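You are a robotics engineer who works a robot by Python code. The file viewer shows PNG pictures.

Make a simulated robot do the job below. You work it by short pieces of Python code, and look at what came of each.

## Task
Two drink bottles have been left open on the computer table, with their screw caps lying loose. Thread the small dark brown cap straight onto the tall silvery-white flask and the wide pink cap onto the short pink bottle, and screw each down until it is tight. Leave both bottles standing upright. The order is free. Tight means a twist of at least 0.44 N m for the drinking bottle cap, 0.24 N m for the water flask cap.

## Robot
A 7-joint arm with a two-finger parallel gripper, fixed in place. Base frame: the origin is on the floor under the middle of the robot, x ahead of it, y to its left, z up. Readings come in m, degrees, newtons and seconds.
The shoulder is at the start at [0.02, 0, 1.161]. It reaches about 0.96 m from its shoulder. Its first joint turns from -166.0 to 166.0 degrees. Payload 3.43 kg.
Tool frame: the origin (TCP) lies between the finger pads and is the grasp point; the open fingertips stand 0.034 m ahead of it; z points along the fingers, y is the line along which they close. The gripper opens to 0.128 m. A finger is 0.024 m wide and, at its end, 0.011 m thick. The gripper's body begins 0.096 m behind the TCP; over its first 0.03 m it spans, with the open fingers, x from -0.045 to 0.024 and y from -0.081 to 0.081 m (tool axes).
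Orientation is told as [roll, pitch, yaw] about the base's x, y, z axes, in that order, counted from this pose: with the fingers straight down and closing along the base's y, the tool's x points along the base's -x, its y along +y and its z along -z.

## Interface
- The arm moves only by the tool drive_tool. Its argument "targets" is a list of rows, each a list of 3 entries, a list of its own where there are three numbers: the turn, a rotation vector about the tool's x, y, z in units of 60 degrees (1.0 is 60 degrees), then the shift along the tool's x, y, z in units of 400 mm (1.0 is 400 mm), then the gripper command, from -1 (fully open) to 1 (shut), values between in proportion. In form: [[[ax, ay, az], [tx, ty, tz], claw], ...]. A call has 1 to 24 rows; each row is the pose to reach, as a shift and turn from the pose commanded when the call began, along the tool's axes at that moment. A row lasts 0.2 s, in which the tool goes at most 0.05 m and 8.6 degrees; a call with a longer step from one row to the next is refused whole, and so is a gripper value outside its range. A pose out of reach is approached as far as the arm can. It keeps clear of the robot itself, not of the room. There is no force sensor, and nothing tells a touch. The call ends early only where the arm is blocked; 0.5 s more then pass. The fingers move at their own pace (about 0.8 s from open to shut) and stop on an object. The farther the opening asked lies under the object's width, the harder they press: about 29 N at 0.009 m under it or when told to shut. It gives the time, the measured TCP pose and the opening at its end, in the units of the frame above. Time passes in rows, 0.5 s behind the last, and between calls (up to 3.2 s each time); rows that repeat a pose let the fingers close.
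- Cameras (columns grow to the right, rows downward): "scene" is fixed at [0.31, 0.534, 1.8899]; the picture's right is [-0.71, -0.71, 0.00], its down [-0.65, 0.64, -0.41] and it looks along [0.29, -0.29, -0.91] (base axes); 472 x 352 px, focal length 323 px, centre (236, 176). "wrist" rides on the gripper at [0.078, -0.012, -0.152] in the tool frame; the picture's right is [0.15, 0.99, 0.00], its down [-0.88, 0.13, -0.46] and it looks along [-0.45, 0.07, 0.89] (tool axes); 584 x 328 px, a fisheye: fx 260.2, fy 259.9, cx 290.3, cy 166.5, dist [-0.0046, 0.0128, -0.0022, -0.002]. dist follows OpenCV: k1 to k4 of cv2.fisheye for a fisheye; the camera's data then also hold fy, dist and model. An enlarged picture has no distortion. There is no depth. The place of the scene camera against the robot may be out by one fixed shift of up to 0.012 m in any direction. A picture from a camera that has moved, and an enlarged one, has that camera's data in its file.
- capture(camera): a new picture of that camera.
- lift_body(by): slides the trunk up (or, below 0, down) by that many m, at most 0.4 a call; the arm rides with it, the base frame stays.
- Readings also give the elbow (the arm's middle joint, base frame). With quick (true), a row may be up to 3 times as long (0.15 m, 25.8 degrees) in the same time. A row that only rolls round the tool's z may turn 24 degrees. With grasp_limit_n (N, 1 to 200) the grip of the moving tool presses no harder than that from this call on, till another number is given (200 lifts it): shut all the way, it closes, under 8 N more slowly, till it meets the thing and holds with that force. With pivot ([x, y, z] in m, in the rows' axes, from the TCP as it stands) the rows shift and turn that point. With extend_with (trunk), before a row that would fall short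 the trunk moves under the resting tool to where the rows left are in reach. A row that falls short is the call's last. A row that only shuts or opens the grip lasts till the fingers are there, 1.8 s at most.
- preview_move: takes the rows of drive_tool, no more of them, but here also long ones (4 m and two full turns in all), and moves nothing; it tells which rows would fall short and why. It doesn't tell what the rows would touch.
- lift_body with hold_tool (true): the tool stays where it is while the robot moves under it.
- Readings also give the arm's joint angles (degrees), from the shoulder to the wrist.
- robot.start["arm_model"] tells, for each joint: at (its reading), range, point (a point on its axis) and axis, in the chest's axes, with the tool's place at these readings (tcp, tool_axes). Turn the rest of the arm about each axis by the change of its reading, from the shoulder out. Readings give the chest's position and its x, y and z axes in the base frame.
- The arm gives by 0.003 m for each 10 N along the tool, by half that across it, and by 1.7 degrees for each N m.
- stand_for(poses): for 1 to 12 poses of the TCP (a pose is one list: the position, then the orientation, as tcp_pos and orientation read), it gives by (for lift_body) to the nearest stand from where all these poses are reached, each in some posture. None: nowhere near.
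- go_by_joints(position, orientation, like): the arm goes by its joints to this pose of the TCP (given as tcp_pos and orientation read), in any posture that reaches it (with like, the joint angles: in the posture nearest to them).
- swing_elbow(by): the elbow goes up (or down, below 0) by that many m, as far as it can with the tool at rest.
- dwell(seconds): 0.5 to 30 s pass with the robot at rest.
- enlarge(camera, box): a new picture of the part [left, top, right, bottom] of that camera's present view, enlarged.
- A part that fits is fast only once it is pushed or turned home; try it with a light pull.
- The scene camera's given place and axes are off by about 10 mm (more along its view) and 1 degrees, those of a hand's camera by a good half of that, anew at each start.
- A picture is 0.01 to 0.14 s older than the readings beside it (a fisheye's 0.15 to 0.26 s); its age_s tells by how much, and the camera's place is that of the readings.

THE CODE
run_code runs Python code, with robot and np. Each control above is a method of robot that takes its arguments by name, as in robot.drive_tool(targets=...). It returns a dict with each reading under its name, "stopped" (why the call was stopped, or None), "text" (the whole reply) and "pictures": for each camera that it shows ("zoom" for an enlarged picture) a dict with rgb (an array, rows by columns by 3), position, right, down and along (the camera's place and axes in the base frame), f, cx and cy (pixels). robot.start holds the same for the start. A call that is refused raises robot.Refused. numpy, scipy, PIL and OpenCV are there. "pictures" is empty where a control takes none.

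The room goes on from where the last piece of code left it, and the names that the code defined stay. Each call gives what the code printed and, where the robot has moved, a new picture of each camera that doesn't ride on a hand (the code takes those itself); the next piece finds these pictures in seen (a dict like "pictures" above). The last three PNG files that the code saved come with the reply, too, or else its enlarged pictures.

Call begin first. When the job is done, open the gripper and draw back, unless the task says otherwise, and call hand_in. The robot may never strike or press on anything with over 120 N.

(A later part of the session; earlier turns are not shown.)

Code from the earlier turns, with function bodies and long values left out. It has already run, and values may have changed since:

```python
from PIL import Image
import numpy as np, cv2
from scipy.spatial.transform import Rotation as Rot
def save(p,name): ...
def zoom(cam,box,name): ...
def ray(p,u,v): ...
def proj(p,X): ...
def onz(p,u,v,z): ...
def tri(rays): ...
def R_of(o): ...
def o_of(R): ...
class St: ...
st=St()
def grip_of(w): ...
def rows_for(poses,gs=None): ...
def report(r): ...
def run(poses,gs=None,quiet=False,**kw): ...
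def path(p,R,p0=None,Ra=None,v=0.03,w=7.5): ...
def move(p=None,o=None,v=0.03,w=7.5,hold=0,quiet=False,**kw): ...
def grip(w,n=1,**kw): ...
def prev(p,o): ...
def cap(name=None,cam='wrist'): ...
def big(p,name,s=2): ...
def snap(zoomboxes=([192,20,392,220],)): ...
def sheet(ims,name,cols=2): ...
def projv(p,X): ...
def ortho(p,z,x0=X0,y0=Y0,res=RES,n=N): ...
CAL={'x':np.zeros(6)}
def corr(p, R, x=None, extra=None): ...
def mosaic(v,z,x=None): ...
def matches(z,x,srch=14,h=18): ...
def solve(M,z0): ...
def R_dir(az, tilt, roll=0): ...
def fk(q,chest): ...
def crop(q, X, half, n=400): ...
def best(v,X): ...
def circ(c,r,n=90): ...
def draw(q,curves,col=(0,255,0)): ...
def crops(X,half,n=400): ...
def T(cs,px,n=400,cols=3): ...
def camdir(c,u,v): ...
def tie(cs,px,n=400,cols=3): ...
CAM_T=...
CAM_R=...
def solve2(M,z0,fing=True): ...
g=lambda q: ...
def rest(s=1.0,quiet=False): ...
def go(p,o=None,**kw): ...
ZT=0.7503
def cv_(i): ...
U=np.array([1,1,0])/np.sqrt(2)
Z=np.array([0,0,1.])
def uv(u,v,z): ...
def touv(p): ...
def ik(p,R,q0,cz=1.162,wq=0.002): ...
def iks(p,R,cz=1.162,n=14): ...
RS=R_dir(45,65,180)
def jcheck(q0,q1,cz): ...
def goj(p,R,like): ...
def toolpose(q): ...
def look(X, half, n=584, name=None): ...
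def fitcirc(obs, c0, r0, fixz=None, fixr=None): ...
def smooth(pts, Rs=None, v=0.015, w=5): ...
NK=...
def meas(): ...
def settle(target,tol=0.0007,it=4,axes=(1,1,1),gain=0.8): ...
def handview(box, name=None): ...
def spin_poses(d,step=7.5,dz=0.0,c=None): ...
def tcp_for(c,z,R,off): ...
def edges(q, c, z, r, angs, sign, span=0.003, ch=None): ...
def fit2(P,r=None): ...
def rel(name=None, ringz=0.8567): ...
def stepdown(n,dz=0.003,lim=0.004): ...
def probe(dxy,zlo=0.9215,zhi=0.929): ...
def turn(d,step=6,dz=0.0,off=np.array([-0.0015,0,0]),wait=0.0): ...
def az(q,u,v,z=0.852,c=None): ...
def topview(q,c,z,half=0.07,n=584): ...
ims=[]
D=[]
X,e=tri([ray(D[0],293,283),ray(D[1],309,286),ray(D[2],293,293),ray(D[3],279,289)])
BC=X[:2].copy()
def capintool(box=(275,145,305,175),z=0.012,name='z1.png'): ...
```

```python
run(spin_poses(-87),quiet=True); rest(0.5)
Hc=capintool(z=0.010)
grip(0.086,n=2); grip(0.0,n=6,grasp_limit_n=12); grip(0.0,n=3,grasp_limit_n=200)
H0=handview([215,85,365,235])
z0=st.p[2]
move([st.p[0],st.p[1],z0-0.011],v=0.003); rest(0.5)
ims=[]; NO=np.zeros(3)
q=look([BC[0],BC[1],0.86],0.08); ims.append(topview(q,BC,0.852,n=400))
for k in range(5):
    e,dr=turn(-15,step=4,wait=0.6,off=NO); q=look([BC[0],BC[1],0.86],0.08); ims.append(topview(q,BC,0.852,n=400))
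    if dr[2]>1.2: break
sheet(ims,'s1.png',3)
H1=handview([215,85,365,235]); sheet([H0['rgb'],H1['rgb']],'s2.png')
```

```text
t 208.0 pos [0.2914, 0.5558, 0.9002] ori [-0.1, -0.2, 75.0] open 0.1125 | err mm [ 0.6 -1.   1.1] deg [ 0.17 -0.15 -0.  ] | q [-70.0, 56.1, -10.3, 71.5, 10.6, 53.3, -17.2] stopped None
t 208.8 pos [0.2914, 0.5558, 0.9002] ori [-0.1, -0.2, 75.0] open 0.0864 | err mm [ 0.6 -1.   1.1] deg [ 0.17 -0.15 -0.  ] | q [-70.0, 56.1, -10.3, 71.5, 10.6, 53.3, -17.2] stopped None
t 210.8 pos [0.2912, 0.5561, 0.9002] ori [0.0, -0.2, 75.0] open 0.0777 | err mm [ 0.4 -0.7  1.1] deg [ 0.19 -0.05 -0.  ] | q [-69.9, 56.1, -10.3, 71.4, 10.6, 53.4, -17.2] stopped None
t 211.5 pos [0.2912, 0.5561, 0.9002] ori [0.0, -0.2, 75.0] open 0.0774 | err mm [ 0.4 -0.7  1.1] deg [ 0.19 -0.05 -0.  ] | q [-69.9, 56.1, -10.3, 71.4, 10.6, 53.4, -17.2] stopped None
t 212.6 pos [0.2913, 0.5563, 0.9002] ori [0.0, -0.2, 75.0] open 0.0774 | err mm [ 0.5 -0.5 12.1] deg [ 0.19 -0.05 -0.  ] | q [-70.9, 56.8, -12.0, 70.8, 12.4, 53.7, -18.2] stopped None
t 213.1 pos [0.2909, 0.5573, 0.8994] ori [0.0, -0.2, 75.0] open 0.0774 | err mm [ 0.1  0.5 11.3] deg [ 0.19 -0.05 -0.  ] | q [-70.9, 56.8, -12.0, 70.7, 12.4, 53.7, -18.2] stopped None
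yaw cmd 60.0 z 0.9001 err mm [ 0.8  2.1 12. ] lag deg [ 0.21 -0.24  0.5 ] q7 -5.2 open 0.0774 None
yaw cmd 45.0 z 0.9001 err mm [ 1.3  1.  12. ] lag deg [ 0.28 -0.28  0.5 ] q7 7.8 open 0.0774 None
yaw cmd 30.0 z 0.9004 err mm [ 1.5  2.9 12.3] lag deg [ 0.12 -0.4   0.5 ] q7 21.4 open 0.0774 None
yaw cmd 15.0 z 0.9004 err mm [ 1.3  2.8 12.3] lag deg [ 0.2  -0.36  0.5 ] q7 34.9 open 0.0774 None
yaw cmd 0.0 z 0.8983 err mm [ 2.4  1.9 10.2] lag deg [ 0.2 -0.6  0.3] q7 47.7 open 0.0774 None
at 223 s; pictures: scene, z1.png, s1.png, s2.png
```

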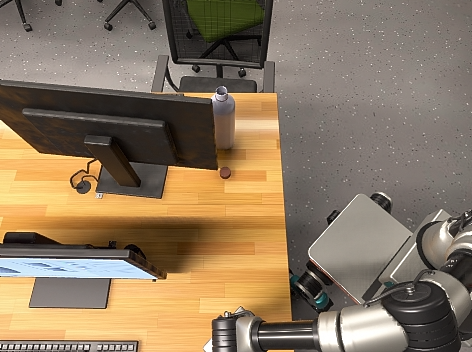

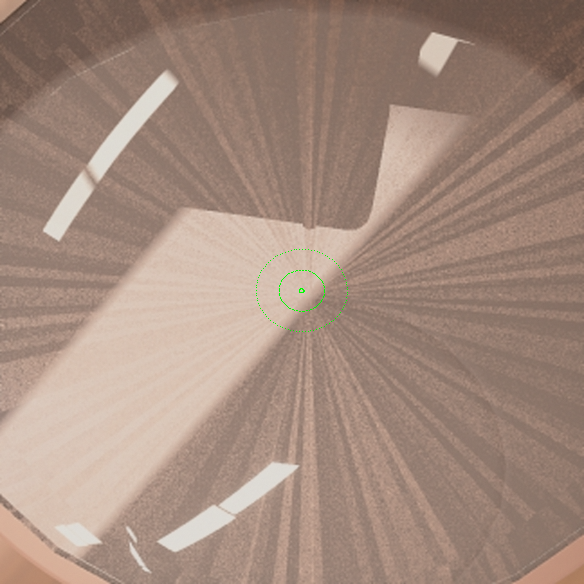

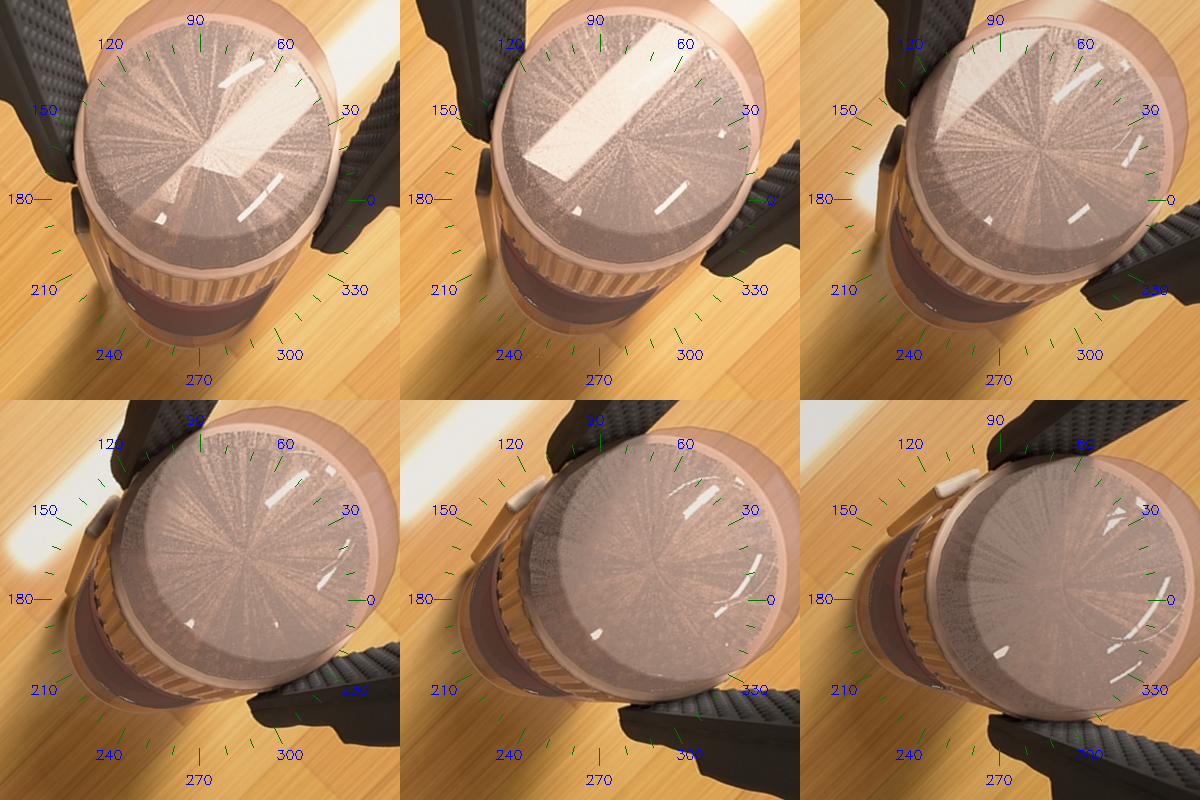

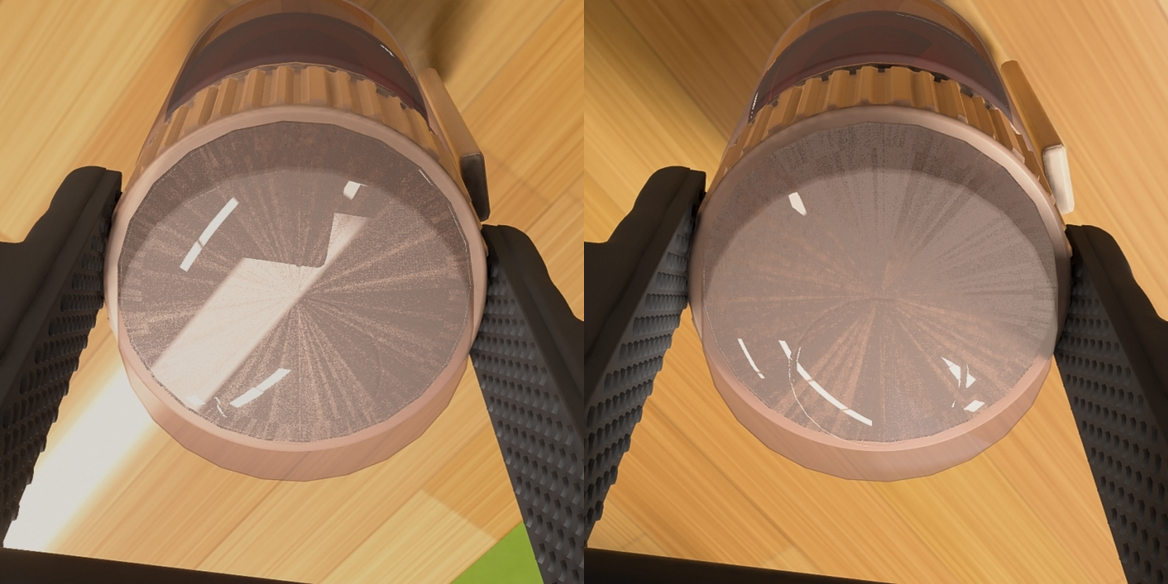

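```python
def tv():
    # table pictures on both sides of the hand, for a fine reading of the hand's true yaw
    return [robot.enlarge(camera='wrist',box=b)['pictures']['zoom'] for b in ([120,5,250,125],[335,5,465,135])]
def nominal(q,p,R):
    Rc=R@Rot.from_rotvec(CAL['x'][:3]).as_matrix()@CAM_R; c=dict(q); c['position']=p+R@(CAM_T+CAL['x'][3:]); c['right'],c['down'],c['along']=Rc.T; return c
def tabmap(zs,p,R,n=700,res=0.001):
    hp=np.zeros((n,n),np.float32); Mk=np.zeros((n,n),np.uint8)
    for q in zs:
        im=ortho(nominal(q,p,R),ZT,p[0]-n*res/2,p[1]-n*res/2,res,n); hsv=cv2.cvtColor(im,cv2.COLOR_RGB2HSV)
        m=((hsv[...,0]>12)&(hsv[...,0]<28)&(hsv[...,1]>70)&(hsv[...,2]>70)).astype(np.uint8)
        g=np.log(im[...,2].astype(np.float32)+im[...,1]+5); mf=m.astype(np.float32)
        h=cv2.GaussianBlur(g,(0,0),0.7)-cv2.GaussianBlur(g*mf,(0,0),3)/(cv2.GaussianBlur(mf,(0,0),3)+1e-6)
        m=cv2.erode(m,np.ones((7,7),np.uint8)); hp[m>0]=h[m>0]; Mk|=m
    return hp,Mk
def grain(zs,p,R):
    # direction of the wood grain as seen from the pose (p,R): its error is the error of the yaw
    hp,Mk=tabmap(zs,p,R); Mk=cv2.erode(Mk,np.ones((5,5),np.uint8))>0
    yy,xx=np.nonzero(Mk); w=np.clip(hp[Mk],-0.03,0.03); tile=(xx//140)*10+yy//140; As=np.arange(42,48.01,0.05); sc=[]
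    for A in As:
        t=(-np.sin(np.radians(A))*xx+np.cos(np.radians(A))*yy)*2+1400; i=np.floor(t).astype(int); f=t-i; k=tile*3000+i
        h=np.bincount(k,w*(1-f),minlength=170000)+np.bincount(k+1,w*f,minlength=170000)
        h=np.convolve(h,[1,4,6,4,1],'same'); sc.append((h**2).sum())
    sc=np.array(sc); i=int(sc.argmax()); j=slice(max(0,i-4),i+5); c=np.polyfit(As[j]-As[i],sc[j],2)
    return round(float(As[i]-c[1]/2/c[0]),3)
def yawcheck(tag=''):
    zs=tv(); l=st.last; o=l['orientation']; R=R_of([o[0],o[1],o_of(st.R)[2]])
    g=grain(zs,np.array(l['tcp_pos']),R); print(tag,'grain',g,'reading lag',round((o[2]-o_of(st.R)[2]+180)%360-180,2),'z err',round((l['tcp_pos'][2]-st.p[2])*1000,1)); return g
yawcheck('now')
turn(-10,step=4,off=NO); yawcheck('just after')
rest(0.5,True); yawcheck('0.5 s')
rest(2,True); yawcheck('2.5 s')
move([st.p[0],st.p[1],0.8985],quiet=True); rest(0.5,True); yawcheck('unloaded')
grip(0.085,n=2,quiet=True); grip(0.112,n=3,quiet=True); rest(0.5); yawcheck('open')
run(spin_poses(-10,4),quiet=True); rest(0.5,True); yawcheck('free cw')
run(spin_poses(-10,4),quiet=True); rest(0.5,True); yawcheck('free cw')
run(spin_poses(10,4),quiet=True); rest(0.5,True); yawcheck('free ccw')
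big(cap(),'w1.png')
```

```text
now grain 44.403 reading lag 0.3 z err 10.2
yaw cmd -10.0 z 0.8983 err mm [ 2.6  1.9 10.2] lag deg [-0.15 -0.28  0.8 ] q7 56.4 open 0.0774 None
just after grain 43.238 reading lag 0.8 z err 10.2
0.5 s grain 44.087 reading lag 0.7 z err 10.2
2.5 s grain 44.433 reading lag 0.3 z err 10.2
unloaded grain 44.634 reading lag 0.2 z err 2.0
t 229.4 pos [0.2905, 0.5562, 0.8991] ori [0.1, 0.2, -9.7] open 0.1123 | err mm [-0.3 -0.6  0.6] deg [0.13 0.18 0.3 ] | q [-80.2, 59.6, -29.0, 71.5, 30.3, 56.3, 56.4] stopped None
open grain 44.691 reading lag 0.3 z err 0.6
free cw grain 44.644 reading lag 0.2 z err 0.7
free cw grain 44.62 reading lag 0.3 z err 0.6
free ccw grain 44.672 reading lag 0.2 z err 0.1
at 234 s; pictures: scene, w1.png
```

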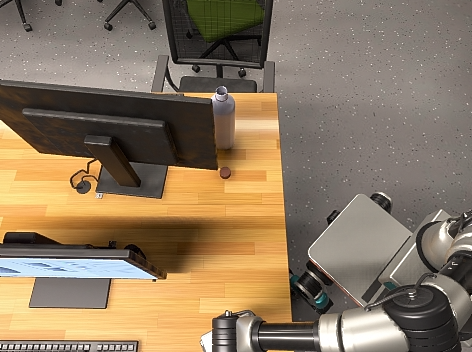

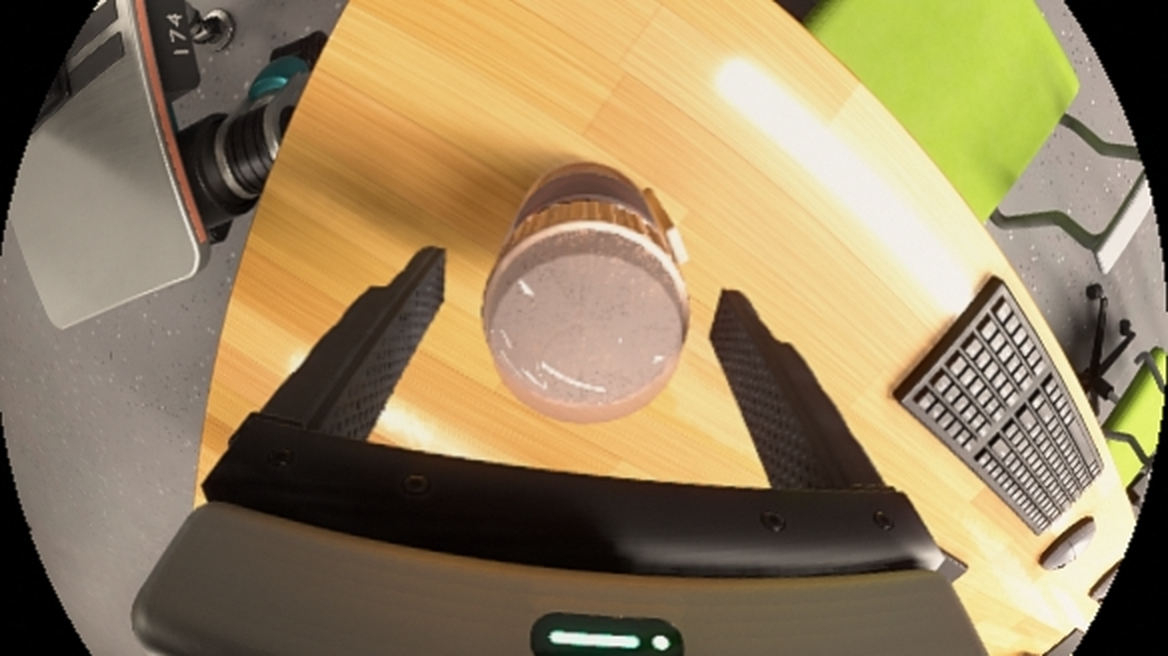

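```python
def stroke(d,step=2.5,dz=0.0,off=NO,tag=''):
    c=st.p+st.R@off; ps=spin_poses(d,step,dz,c); r=run(ps+[ps[-1]]*2,quiet=True); out=[]
    for k in range(2):
        zs=tv(); l=st.last; o=l['orientation']; g=grain(zs,np.array(l['tcp_pos']),R_of([o[0],o[1],o_of(st.R)[2]]))
        out+=[round(G0-g,2),round((o[2]-o_of(st.R)[2]+180)%360-180,2)]
        if k==0: age=zs[0]['age_s']; rest(0.5,True)
    l=st.last
    print(tag,'yaw %.0f'%o_of(st.R)[2],'lag cam/reading: first',out[:2],'+0.5s',out[2:],'age',age,'z',l['tcp_pos'][2],'err',((np.array(l['tcp_pos'])-st.p)*1000).round(1),'ori',l['orientation'][:2],'open',l['opening'],r['stopped'])
    return out
G0=44.65
for k in range(5): stroke(-10,tag='free')
Hc=capintool(z=0.010); print(st.p,st.last['tcp_pos'],st.last['joint angles'])
big(cap(),'w1.png')
```

```text
free yaw -30 lag cam/reading: first [0.21, np.float64(-0.0)] +0.5s [-0.23, np.float64(-0.0)] age 0.207 z 0.8996 err [-0.5 -0.3  1.1] ori [0.1, 0.1] open 0.1123 None
free yaw -40 lag cam/reading: first [0.35, np.float64(0.1)] +0.5s [-0.2, np.float64(0.1)] age 0.212 z 0.8991 err [-1.  -0.7  0.6] ori [-0.1, 0.1] open 0.1123 None
free yaw -50 lag cam/reading: first [0.51, np.float64(0.1)] +0.5s [-0.02, np.float64(0.1)] age 0.216 z 0.8993 err [-0.6 -0.4  0.8] ori [0.0, 0.1] open 0.1123 None
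free yaw -60 lag cam/reading: first [0.55, np.float64(0.2)] +0.5s [0.13, np.float64(0.2)] age 0.22 z 0.8972 err [ 0.2  0.4 -1.3] ori [0.1, 0.1] open 0.1123 None
free yaw -70 lag cam/reading: first [0.5, np.float64(0.1)] +0.5s [-0.08, np.float64(0.1)] age 0.225 z 0.8988 err [-0.5 -0.5  0.3] ori [0.0, 0.0] open 0.1123 None
[0.29078923 0.55676505 0.8985    ] [0.2903, 0.5563, 0.8988] [-85.8, 62.7, -39.9, 71.6, 41.3, 59.8, 111.0]
at 243 s; pictures: scene, z1.png, w1.png
```

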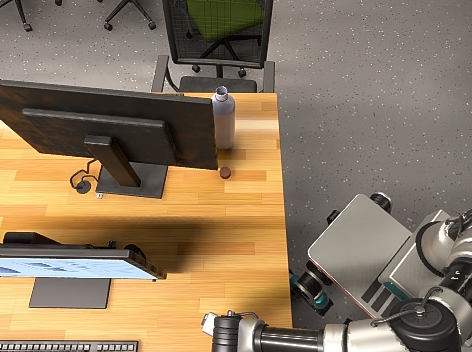

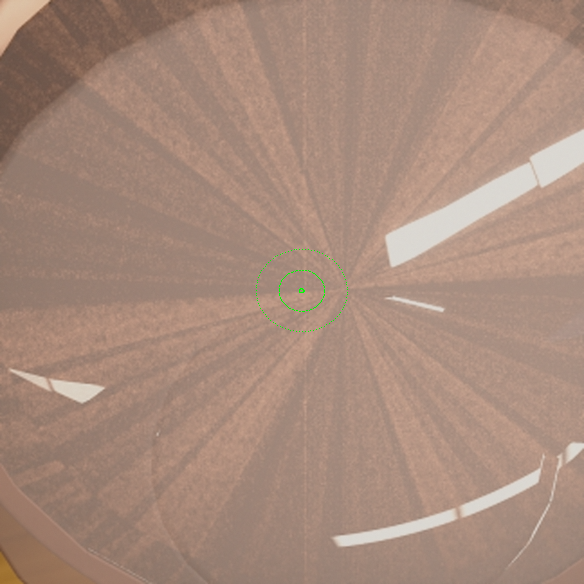

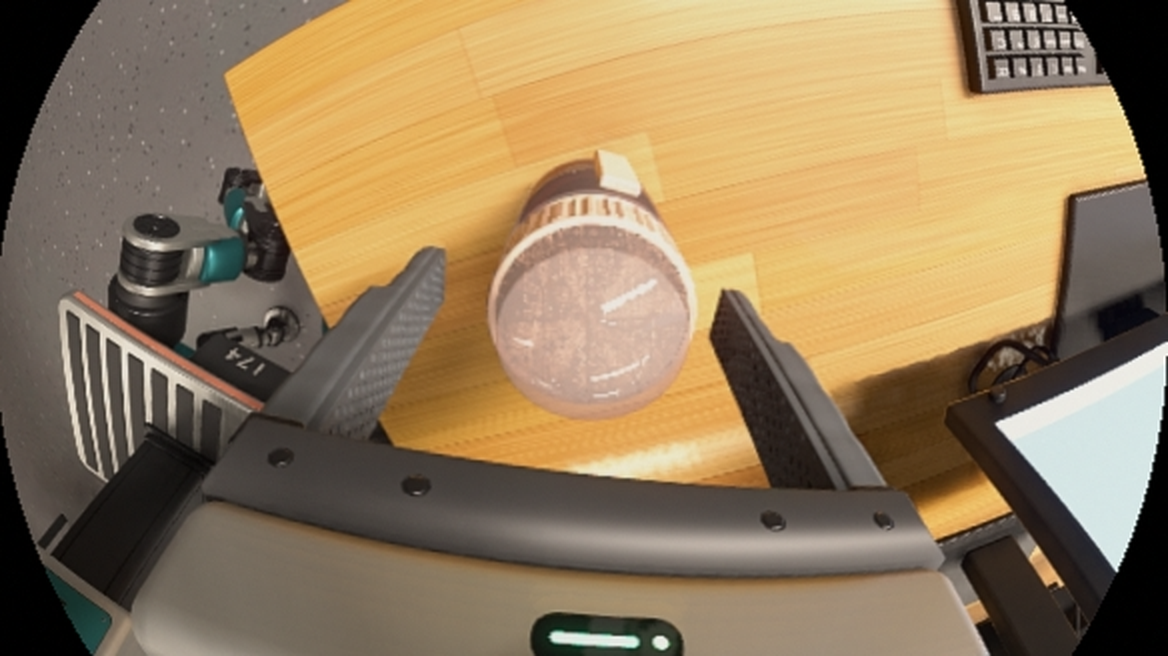

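```python
go(st.p+st.R@np.array([0.0003,0.0038,0]))
Hc=capintool(z=0.010)
grip(0.086,n=2,quiet=True); grip(0.0,n=6,grasp_limit_n=12,quiet=True); grip(0.0,n=3,grasp_limit_n=200)
H0=handview([215,60,365,210])
go(st.p+Z*0.008,v=0.003)
H1=handview([215,60,365,210]); sheet([H0['rgb'],H1['rgb']],'s2.png')
```

```text
t 244.8 pos [0.2943, 0.558, 0.8984] ori [0.0, 0.0, -69.9] open 0.1123 | err mm [ 0.  -0.3 -0.1] deg [0.  0.  0.1] | q [-85.2, 63.0, -39.9, 70.7, 41.2, 60.2, 111.1] stopped None
t 248.2 pos [0.2941, 0.5579, 0.8984] ori [0.0, 0.0, -69.9] open 0.0764 | err mm [-0.2 -0.4 -0.1] deg [0.  0.  0.1] | q [-85.3, 63.0, -39.8, 70.7, 41.2, 60.2, 111.1] stopped None
t 250.5 pos [0.2944, 0.5577, 0.906] ori [0.0, 0.0, -69.9] open 0.0764 | err mm [ 0.1 -0.6 -0.5] deg [0.  0.  0.1] | q [-85.3, 62.5, -40.0, 70.3, 40.8, 61.0, 111.4] stopped None
at 251 s; pictures: scene, z1.png, s2.png
```

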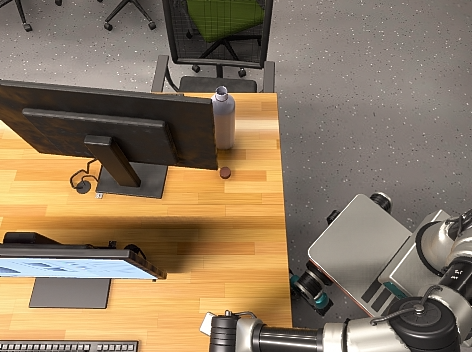

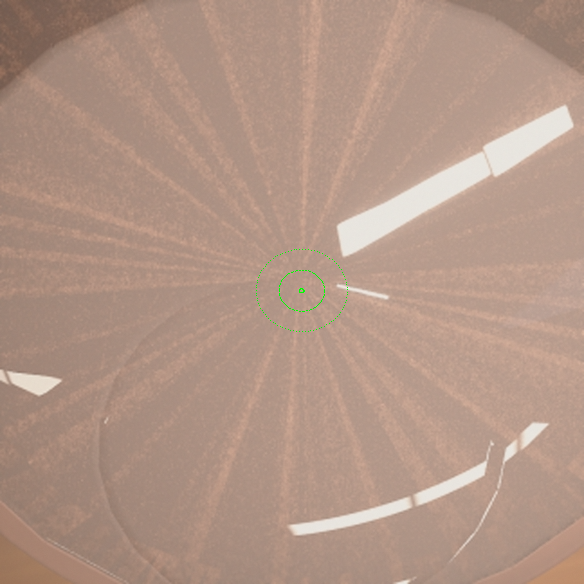

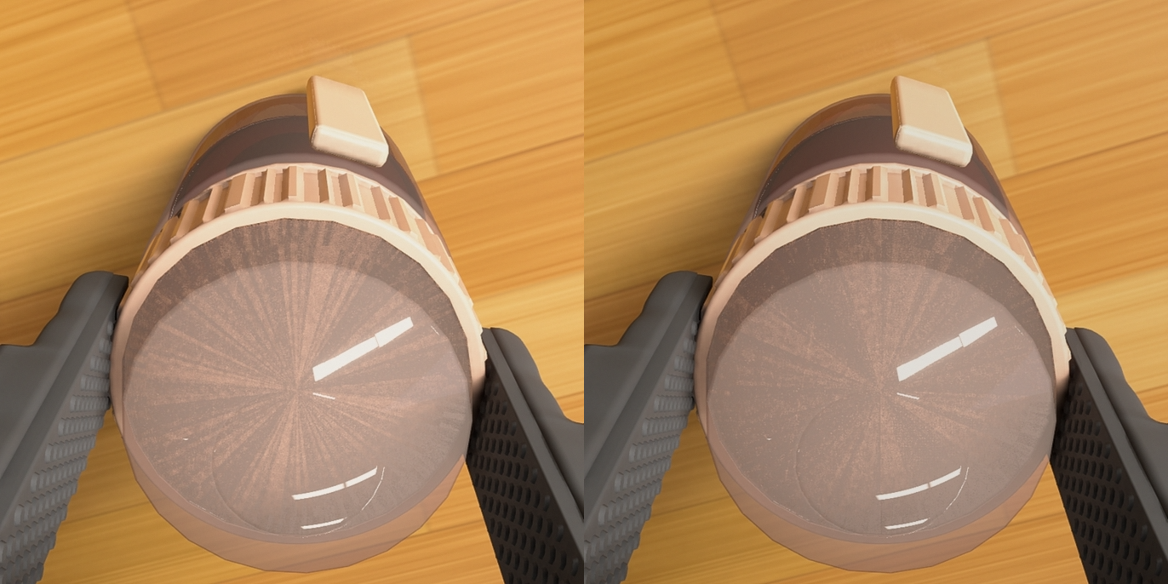

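```python
run(spin_poses(190,6),quiet=True); rest(0.5)
move([st.p[0],st.p[1],0.8975],v=0.002,quiet=True); rest(0.5)
HS=[handview([215,60,365,210])]
for zc in (0.890,0.885,0.882):
    move([st.p[0],st.p[1],zc],v=0.003,quiet=True); r=rest(0.5)
    if r['tcp_pos'][2]<0.895: break
HS.append(handview([215,60,365,210]))
if r['tcp_pos'][2]>=0.895:
    for k in range(2):
        stroke(-10,tag='load'); HS.append(handview([215,60,365,210]))
move([st.p[0],st.p[1],0.893],v=0.004,quiet=True); rest(0.5)
sheet([h['rgb'] for h in HS],'s2.png')
```

```text
t 258.4 pos [0.2943, 0.5586, 0.9068] ori [-0.1, 0.2, 119.7] open 0.0764 | err mm [0.  0.3 0.3] deg [-0.12 -0.19 -0.3 ] | q [-65.2, 55.8, -2.2, 70.1, 2.1, 54.2, -57.0] stopped None
t 260.2 pos [0.2946, 0.5579, 0.899] ori [0.0, 0.2, 119.7] open 0.0764 | err mm [ 0.3 -0.4  1.5] deg [-0.17 -0.1  -0.3 ] | q [-65.1, 56.6, -2.1, 70.1, 2.0, 53.4, -57.0] stopped None
t 261.5 pos [0.2947, 0.558, 0.899] ori [0.0, 0.2, 119.7] open 0.0764 | err mm [ 0.4 -0.3  9. ] deg [-0.17 -0.1  -0.3 ] | q [-65.0, 56.9, -2.0, 69.7, 2.0, 53.7, -57.0] stopped None
t 262.6 pos [0.2948, 0.5582, 0.8989] ori [0.0, 0.2, 119.7] open 0.0764 | err mm [ 0.5 -0.1 13.9] deg [-0.17 -0.1  -0.3 ] | q [-65.0, 57.1, -2.0, 69.4, 1.9, 53.8, -56.9] stopped None
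t 263.7 pos [0.2949, 0.5582, 0.8989] ori [0.0, 0.1, 119.7] open 0.0764 | err mm [ 0.6 -0.1 16.9] deg [-0.09 -0.05 -0.3 ] | q [-64.9, 57.1, -1.9, 69.2, 1.9, 53.9, -57.0] stopped None
load yaw 110 lag cam/reading: first [0.87, np.float64(0.9)] +0.5s [0.38, np.float64(0.8)] age 0.211 z 0.8988 err [ 2.3  1.3 16.8] ori [0.0, -0.1] open 0.0764 None
load yaw 100 lag cam/reading: first [0.73, np.float64(0.9)] +0.5s [0.28, np.float64(0.7)] age 0.215 z 0.898 err [ 2.1  0.6 16. ] ori [-0.1, 0.0] open 0.0764 None
t 268.6 pos [0.296, 0.5578, 0.8989] ori [-0.3, -0.1, 100.2] open 0.0764 | err mm [ 1.7 -0.5  5.9] deg [ 0.15 -0.28  0.2 ] | q [-67.1, 56.8, -5.8, 70.0, 5.8, 53.3, -39.8] stopped None
at 269 s; pictures: scene, s2.png
```

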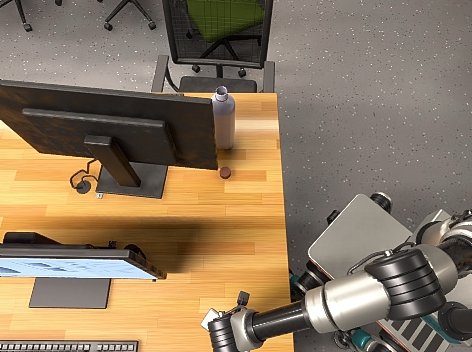

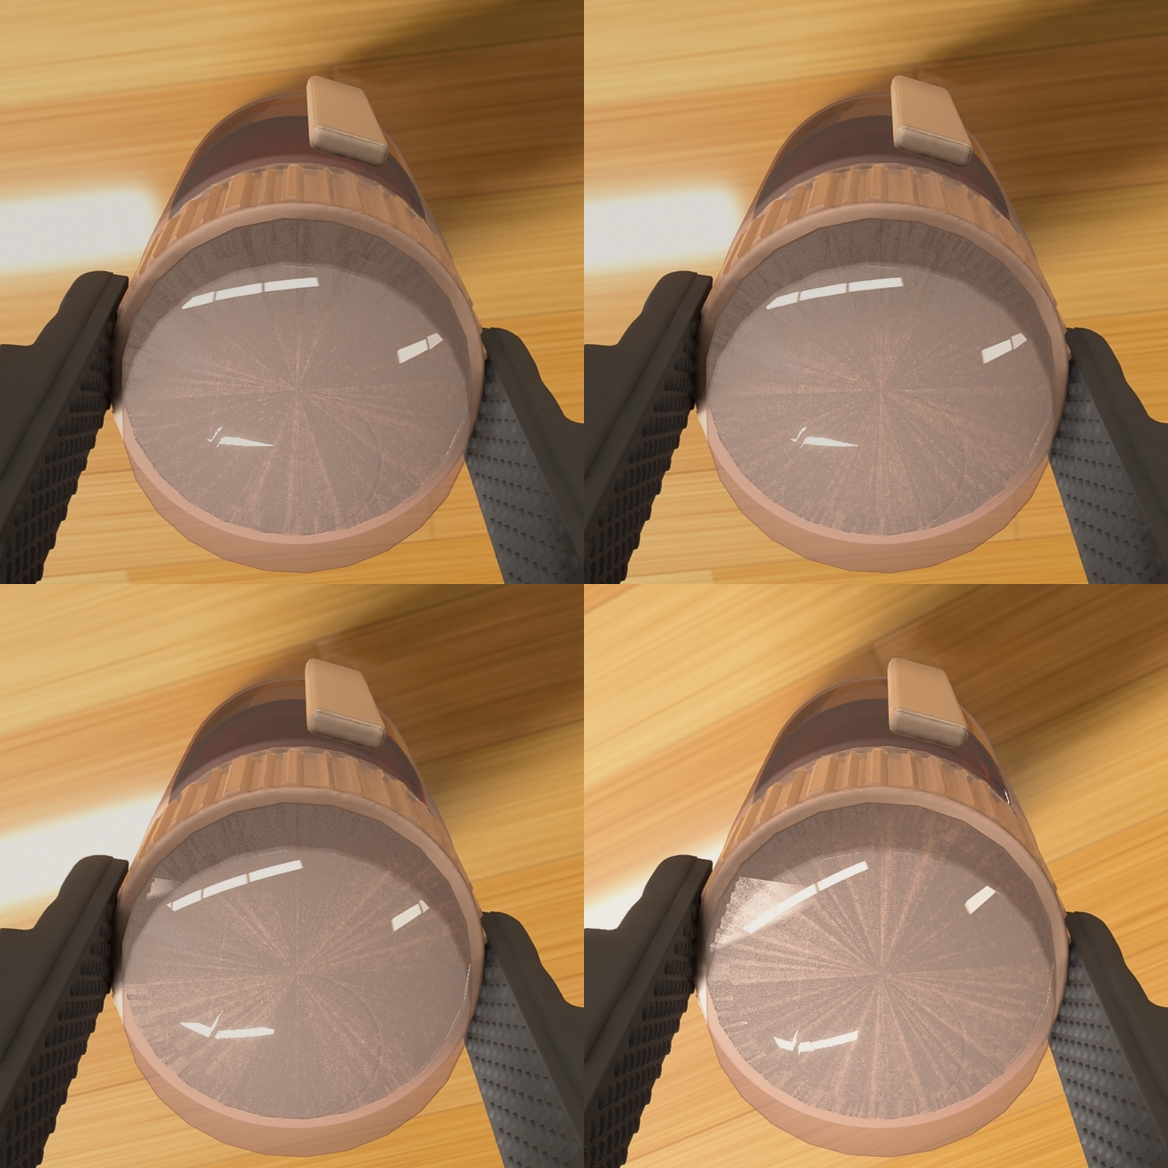

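```python
def stroke2(d1=-6,tag='',off=NO):
    c=st.p+st.R@off; angs=list(np.arange(-2,d1-0.01,-2))+[d1-1,d1-1.6,d1-2.1,d1-2.5]
    ps=[]
    for A in angs:
        Rz=Rot.from_euler('z',A,degrees=True).as_matrix(); cc=np.array([c[0],c[1],0]); ps.append((cc+Rz@(st.p-cc),Rz@st.R))
    r=run(ps,quiet=True); lag=(r['orientation'][2]-o_of(st.R)[2]+180)%360-180
    print(tag,'yaw %.1f'%o_of(st.R)[2],'lag %.2f'%lag,'z',r['tcp_pos'][2],'err',((np.array(r['tcp_pos'])-st.p)*1000).round(1),'ori',r['orientation'][:2],'chest',r['chest position'],'open',r['opening'],r['stopped'])
    return r
print(st.last['chest position'])
for zc in (0.884,0.8785):
    move([st.p[0],st.p[1],zc],v=0.003,quiet=True); r=rest(0.5)
    if r['tcp_pos'][2]<0.895: break
for k in range(3):
    if r['tcp_pos'][2]<0.895: break
    r=stroke2(tag='load')
move([st.p[0],st.p[1],0.8975],v=0.004,quiet=True); rest(0.5); print(st.last['chest position'])
HS.append(handview([215,60,365,210])); sheet([HS[0]['rgb'],HS[-1]['rgb']],'s2.png')
```

```text
[-0.0003, -0.0007, 1.1617]
t 270.0 pos [0.2964, 0.5578, 0.8988] ori [-0.1, -0.1, 100.2] open 0.0764 | err mm [ 2.1 -0.5 14.8] deg [ 0.12 -0.08  0.2 ] | q [-67.0, 57.1, -5.7, 69.5, 5.9, 53.6, -39.8] stopped None
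t 271.1 pos [0.2964, 0.558, 0.8987] ori [-0.3, -0.2, 100.1] open 0.0764 | err mm [ 2.1 -0.3 20.2] deg [ 0.25 -0.26  0.1 ] | q [-66.9, 57.3, -5.6, 69.3, 5.8, 53.7, -39.8] stopped None
load yaw 91.5 lag 1.10 z 0.8992 err [ 1.4  3.  20.7] ori [-0.2, -0.4] chest [-0.0015, -0.0019, 1.1616] open 0.0764 None
load yaw 83.0 lag 1.00 z 0.8991 err [ 1.6  3.1 20.6] ori [-0.3, -0.6] chest [-0.0015, -0.002, 1.1616] open 0.0764 None
load yaw 74.5 lag 1.20 z 0.898 err [ 2.2  3.9 19.5] ori [-0.3, -0.7] chest [-0.0015, -0.002, 1.1616] open 0.0764 None
t 278.1 pos [0.2954, 0.5588, 0.8991] ori [0.0, -0.4, 74.6] open 0.0764 | err mm [1.1 0.5 1.6] deg [ 0.39 -0.11  0.1 ] | q [-70.7, 56.9, -12.2, 70.7, 12.9, 53.3, -18.4] stopped None
[-0.0013, 0.0001, 1.1617]
at 278 s; pictures: scene, s2.png
```

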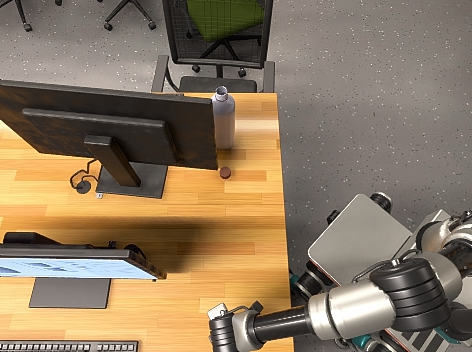

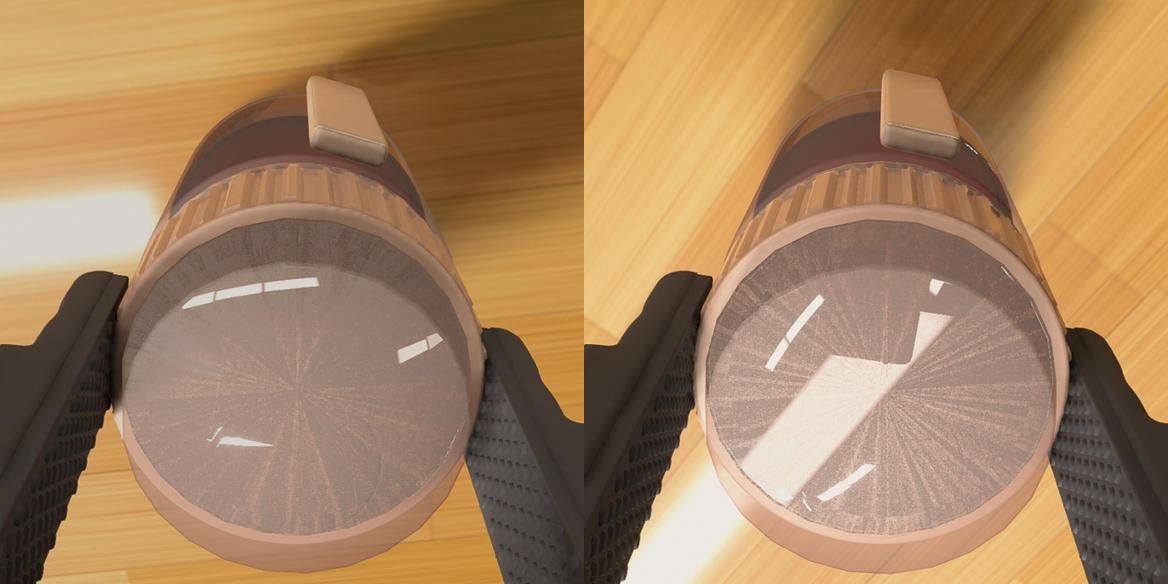

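```python
go(st.p+Z*0.007,v=0.003)
run(spin_poses(35,5),quiet=True); rest(0.5)
for k in range(4): stroke2(tag='free')
def strapang(h):
    # strap top corners in the hand picture
    return h
Hs=handview([280,85,330,115],'z1.png')
```

```text
t 280.1 pos [0.2944, 0.557, 0.9049] ori [-0.1, -0.4, 74.7] open 0.0764 | err mm [ 0.1 -1.3  0.4] deg [ 0.36 -0.2   0.2 ] | q [-70.7, 56.3, -12.3, 70.8, 12.7, 54.0, -18.3] stopped None
t 282.4 pos [0.2941, 0.559, 0.9058] ori [0.0, -0.2, 109.3] open 0.0764 | err mm [-0.2  0.7  1.3] deg [ 0.19  0.07 -0.2 ] | q [-66.0, 56.0, -3.9, 70.4, 4.2, 53.7, -48.0] stopped None
free yaw 101.0 lag 0.10 z 0.9054 err [-0.4  0.2  0.9] ori [0.1, -0.2] chest [-0.0012, 0.0002, 1.1617] open 0.0764 None
free yaw 92.5 lag -0.10 z 0.9041 err [-0.4  0.4 -0.4] ori [-0.1, -0.1] chest [-0.0001, 0.0005, 1.1595] open 0.0764 None
free yaw 84.0 lag 0.10 z 0.9043 err [-0.7  0.2 -0.2] ori [-0.1, -0.1] chest [-0.0001, 0.0006, 1.1595] open 0.0764 None
free yaw 75.5 lag 0.30 z 0.9041 err [-0.4  0.6 -0.4] ori [0.0, 0.0] chest [-0.0001, 0.0005, 1.1595] open 0.0764 None
at 289 s; pictures: scene, z1.png
```

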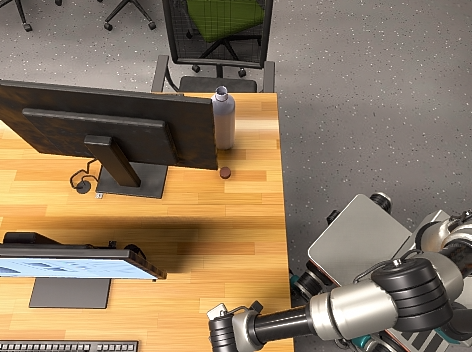

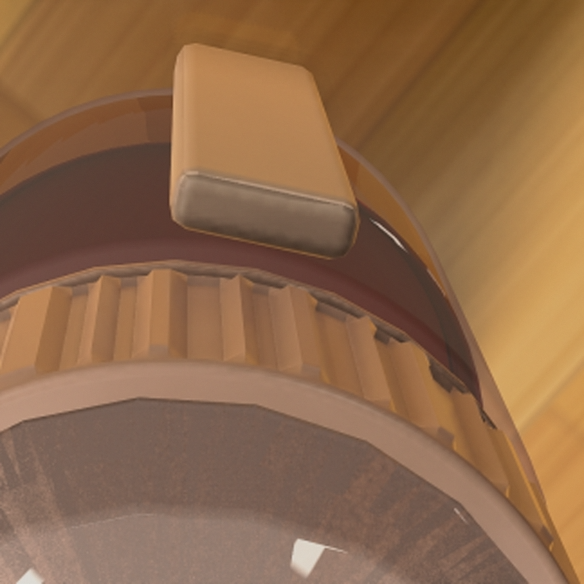

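```python
run(spin_poses(34,5),quiet=True); rest(0.5,True)
move([st.p[0],st.p[1],0.8975],v=0.002,quiet=True)
SS=[handview([280,85,330,115])]
move([st.p[0],st.p[1],0.878],v=0.003,quiet=True); r=rest(0.5)
for k in range(4):
    if r['tcp_pos'][2]<0.895: break
    r=stroke2(tag='load'); SS.append(handview([280,85,330,115]))
move([st.p[0],st.p[1],0.8975],v=0.004,quiet=True); rest(0.5)
SS.append(handview([280,85,330,115]))
sheet([h['rgb'][20:400,100:500] for h in SS],'s2.png',3)
```

```text
t 294.8 pos [0.2947, 0.5594, 0.8978] ori [0.0, -0.3, 109.4] open 0.0764 | err mm [ 0.4  1.1 19.8] deg [ 0.28  0.1  -0.1 ] | q [-66.0, 57.0, -4.1, 69.4, 4.4, 53.8, -48.3] stopped None
load yaw 101.0 lag 0.50 z 0.8985 err [-1.7  2.3 20.5] ori [-0.1, -0.5] chest [-0.0021, -0.0025, 1.159] open 0.0764 None
load yaw 92.5 lag 1.00 z 0.8982 err [-1.   5.  20.2] ori [-0.1, -0.7] chest [-0.0023, -0.0015, 1.1602] open 0.0764 None
load yaw 84.0 lag 1.10 z 0.8981 err [ 1.7  3.5 20.1] ori [-0.2, -0.8] chest [-0.0021, -0.0016, 1.1604] open 0.0764 None
load yaw 75.5 lag 1.20 z 0.8988 err [ 3.   2.1 20.8] ori [-0.2, -0.9] chest [-0.002, -0.0014, 1.1604] open 0.0764 None
t 303.3 pos [0.2953, 0.5575, 0.8985] ori [-0.1, 0.0, 75.5] open 0.0764 | err mm [ 1.  -0.8  1. ] deg [-0.03 -0.1  -0.  ] | q [-70.7, 56.9, -12.1, 70.4, 12.5, 53.9, -19.0] stopped None
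at 303 s; pictures: scene, s2.png
```

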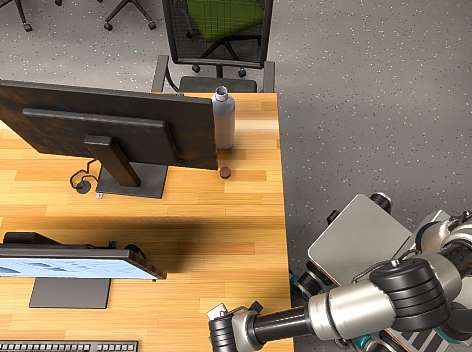

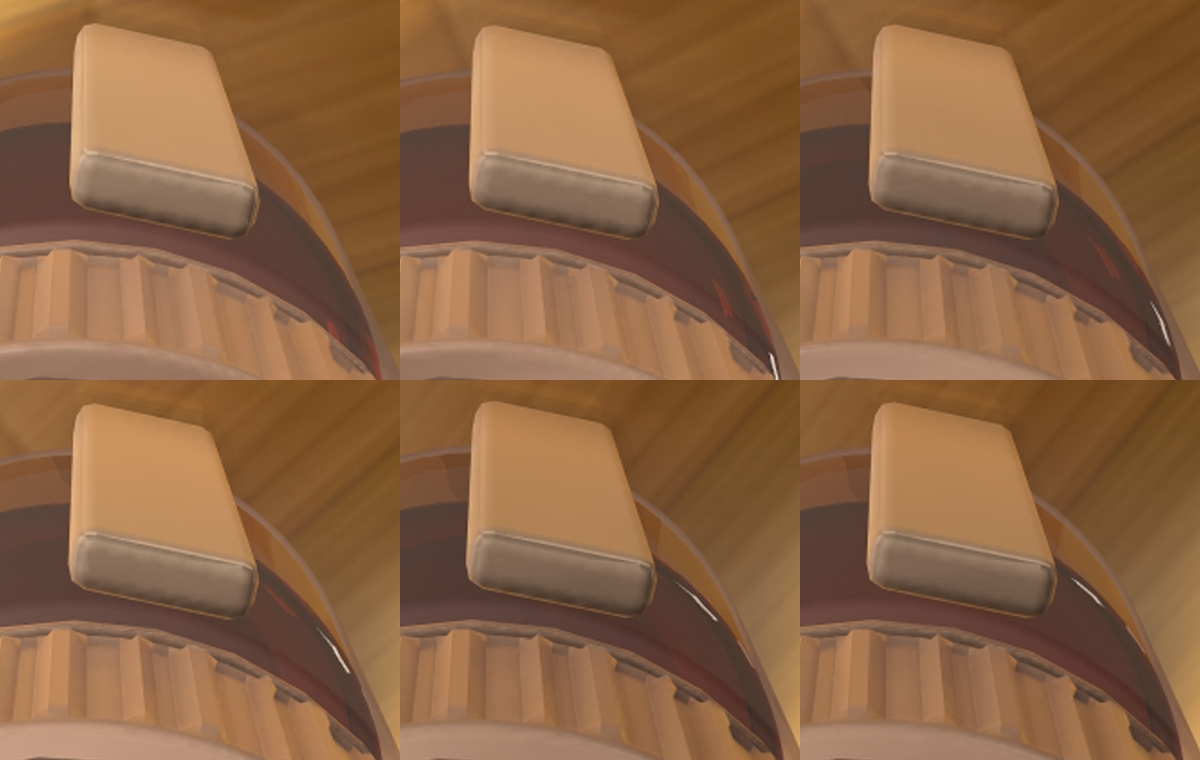

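```python
grip(0.085,n=2,quiet=True); grip(0.112,n=3,quiet=True); rest(0.5)
D0=look([0.295,0.5575,0.887],0.06)
go(st.p+Z*0.11,v=0.02)
P3=uv(0.56,0.17,1.0)
q3=np.array([-71.5,36.9,3.6,128.6,-145.4,53.7,-11.0])
go(uv(0.56,0.10,1.03),[0,0,135])
jcheck(st.last['joint angles'],q3,1.161)
goj(P3,RS,q3); rest()
D1=look([0.295,0.5575,0.85],0.09)
sheet([D0['rgb'],D1['rgb']],'s1.png')
```

```text
t 305.6 pos [0.2948, 0.5577, 0.8974] ori [-0.1, 0.0, 75.5] open 0.1123 | err mm [ 0.5 -0.6 -0.1] deg [-0.03 -0.1  -0.  ] | q [-70.7, 56.9, -12.1, 70.4, 12.5, 53.8, -19.0] stopped None
t 308.3 pos [0.2924, 0.5566, 1.0075] ori [-0.1, 0.0, 75.5] open 0.1123 | err mm [-1.9 -1.7  0. ] deg [-0.03 -0.1  -0.  ] | q [-71.8, 47.8, -14.0, 68.9, 11.4, 64.4, -18.1] stopped None
t 311.5 pos [0.3247, 0.466, 1.0304] ori [0.1, -0.1, 134.8] open 0.1123 | err mm [-0.6 -0.7  0.4] deg [ 0.    0.14 -0.2 ] | q [-58.0, 35.7, -1.9, 85.8, 1.5, 58.4, -79.2] stopped None
tip [0.5595 0.0996 0.9952] cam [ 5.5900e-01 -1.0000e-03  1.1809e+00] wrist [0.5591 0.0986 1.2802] elb [0.2476 0.0385 1.4324]
tip [0.5371 0.0216 0.9727] cam [ 0.5438 -0.0073  1.1818] wrist [0.5324 0.1202 1.2401] elb [0.2461 0.0485 1.4315]
tip [ 0.545  -0.0318  0.9791] cam [0.537  0.0037 1.1871] wrist [0.5003 0.1386 1.2031] elb [0.2442 0.0584 1.4307]
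tip [ 0.5748 -0.0437  0.9964] cam [0.5319 0.0317 1.189 ] wrist [0.4633 0.1531 1.1699] elb [0.2418 0.0682 1.4298]
tip [ 0.6077 -0.0077  1.0078] cam [0.5215 0.0725 1.1831] wrist [0.4224 0.1631 1.141 ] elb [0.2391 0.0779 1.429 ]
tip [0.6201 0.0693 1.0021] cam [0.5005 0.1202 1.1685] wrist [0.3787 0.1682 1.1169] elb [0.2359 0.0876 1.4281]
tip [0.5914 0.169  0.9772] cam [0.4652 0.1685 1.1465] wrist [0.3332 0.1682 1.0978] elb [0.2323 0.0972 1.4273]
t 315.4 pos [0.275, 0.5164, 0.9999] ori [0.2, 65.1, -135.0] open 0.1123 | err mm [-0.8  0.2 -0.1] deg [ 0.01 -0.13 -0.18] | q [-70.3, 35.9, 5.5, 128.7, -143.8, 53.8, -13.1] stopped None
t 316.4 pos [0.2753, 0.5163, 1.0002] ori [0.1, 65.1, -135.1] open 0.1123 | err mm [-0.5  0.1  0.2] deg [ 0.04 -0.1  -0.19] | q [-70.2, 35.8, 5.5, 128.7, -143.8, 53.8, -13.1] stopped None
at 316 s; pictures: scene, s1.png
```

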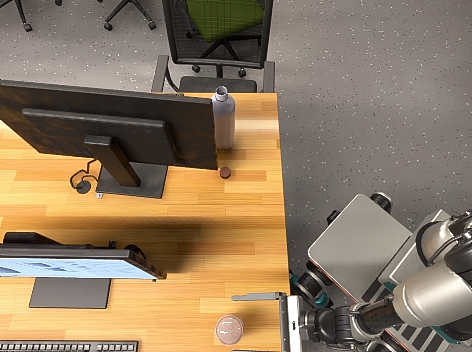

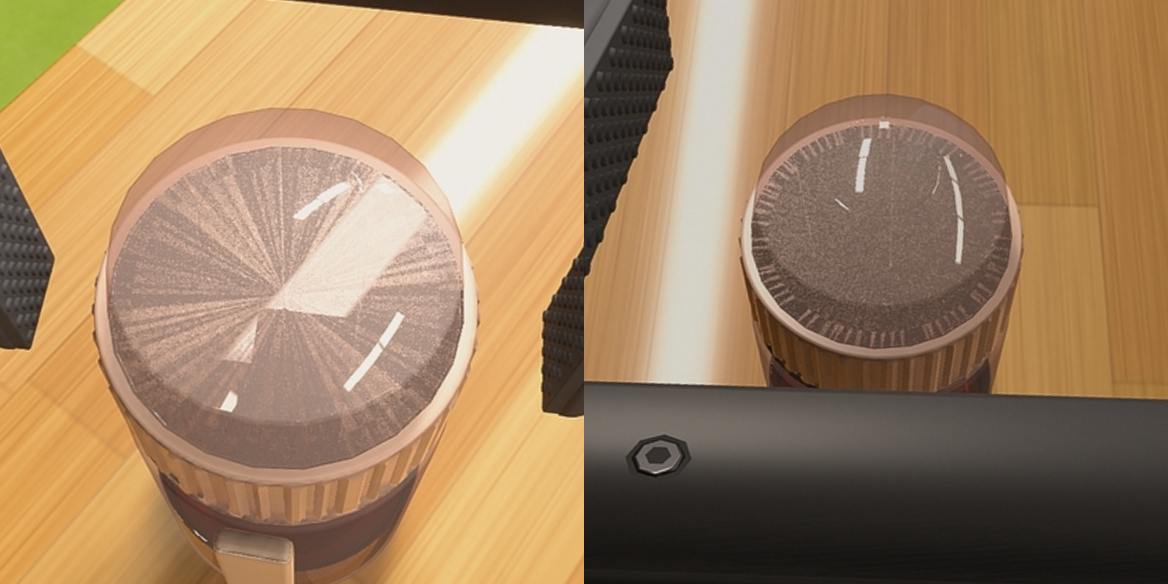

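```python
Xa=onz(D0,287,299,0.888); Xb=onz(D1,297,233,0.888); print(Xa,Xb)
BC=(Xa+Xb)[:2]/2; Gp=np.array([BC[0],BC[1],0.788])
grip(0.128,n=2,quiet=True)
run(smooth([Gp-U*0.045+Z*0.13,Gp-U*0.035+Z*0.015],v=0.02),quiet=True); rest()
E0=look([BC[0],BC[1],0.85],0.075,name='z1.png')
go(Gp,v=0.008); settle(Gp,it=2,tol=0.001)
E1=look([BC[0],BC[1],0.85],0.075,name='z2.png')
```

```text
[0.29373505 0.55558407 0.888     ] [0.29484796 0.55532989 0.888     ]
t 321.9 pos [0.2679, 0.5294, 0.8018] ori [0.1, 65.0, -134.5] open 0.1282 | err mm [-1.6 -1.3 -1.2] deg [-0.03 -0.03  0.41] | q [-71.8, 68.9, 4.9, 112.3, -150.1, 68.3, -3.8] stopped None
t 324.3 pos [0.2937, 0.5548, 0.7878] ori [0.1, 65.0, -134.5] open 0.1282 | err mm [-0.6 -0.7 -0.2] deg [-0.03 -0.03  0.41] | q [-70.4, 71.6, 3.7, 105.1, -151.5, 63.8, -5.2] stopped None
settled: off target mm [-0.6 -0.7 -0.2] cmd-target [0. 0. 0.] ori [0.1, 65.0, -134.5]
at 324 s; pictures: scene, z1.png, z2.png
```

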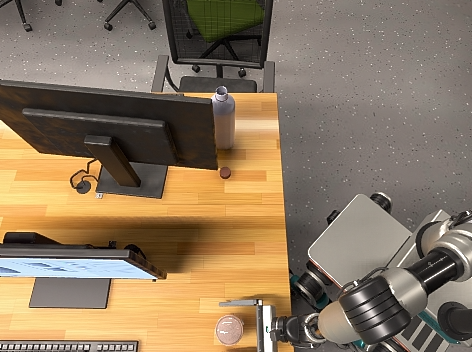

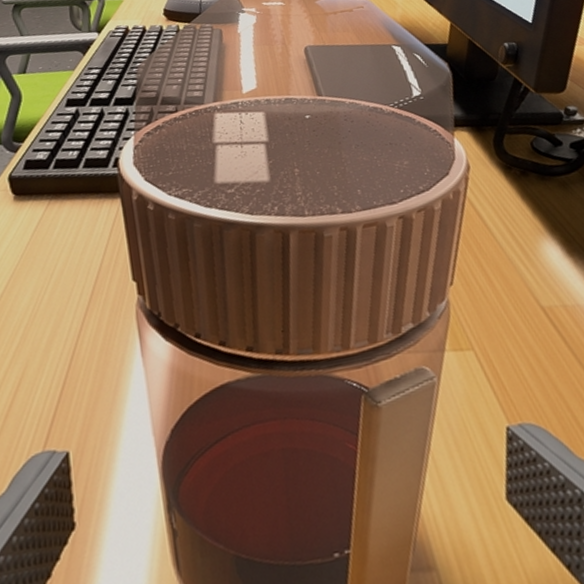

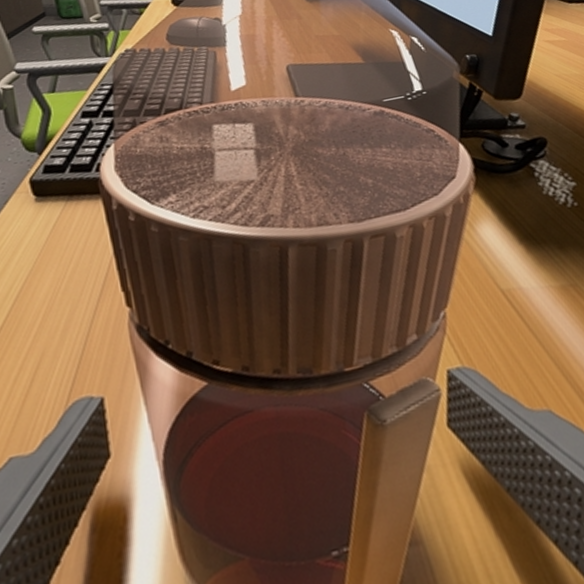

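```python
grip(0.088,n=3,quiet=True); grip(0.0,n=6,grasp_limit_n=12,quiet=True); grip(0.0,n=3,grasp_limit_n=25)
zg=st.last['tcp_pos'][2]
r=run(smooth([st.p+Z*0.02],v=0.01),quiet=True)
r=run(smooth([uv(0.79,0.15,0.808),uv(0.836,0.114,0.795)],v=0.016)); rest(0.5)
assert not r['stopped']
big(cap(),'w1.png')
```

```text
t 328.1 pos [0.2936, 0.5548, 0.7878] ori [0.2, 65.0, -134.5] open 0.079 | err mm [-0.7 -0.7 -0.2] deg [-0.06 -0.06  0.32] | q [-70.5, 71.6, 3.7, 105.1, -151.4, 63.8, -5.2] stopped None
t 335.3 pos [0.5106, 0.6726, 0.7946] ori [0.2, 65.0, -134.5] open 0.079 | err mm [ 0.1  0.8 -0.4] deg [-0.06 -0.06  0.32] | q [-58.0, 85.7, -1.8, 55.8, -156.5, 27.8, -14.1] stopped None
t 335.8 pos [0.5106, 0.6726, 0.7946] ori [0.2, 65.0, -134.5] open 0.079 | err mm [ 0.1  0.8 -0.4] deg [-0.06 -0.06  0.32] | q [-58.0, 85.7, -1.8, 55.8, -156.5, 27.8, -14.1] stopped None
at 336 s; pictures: scene, w1.png
```

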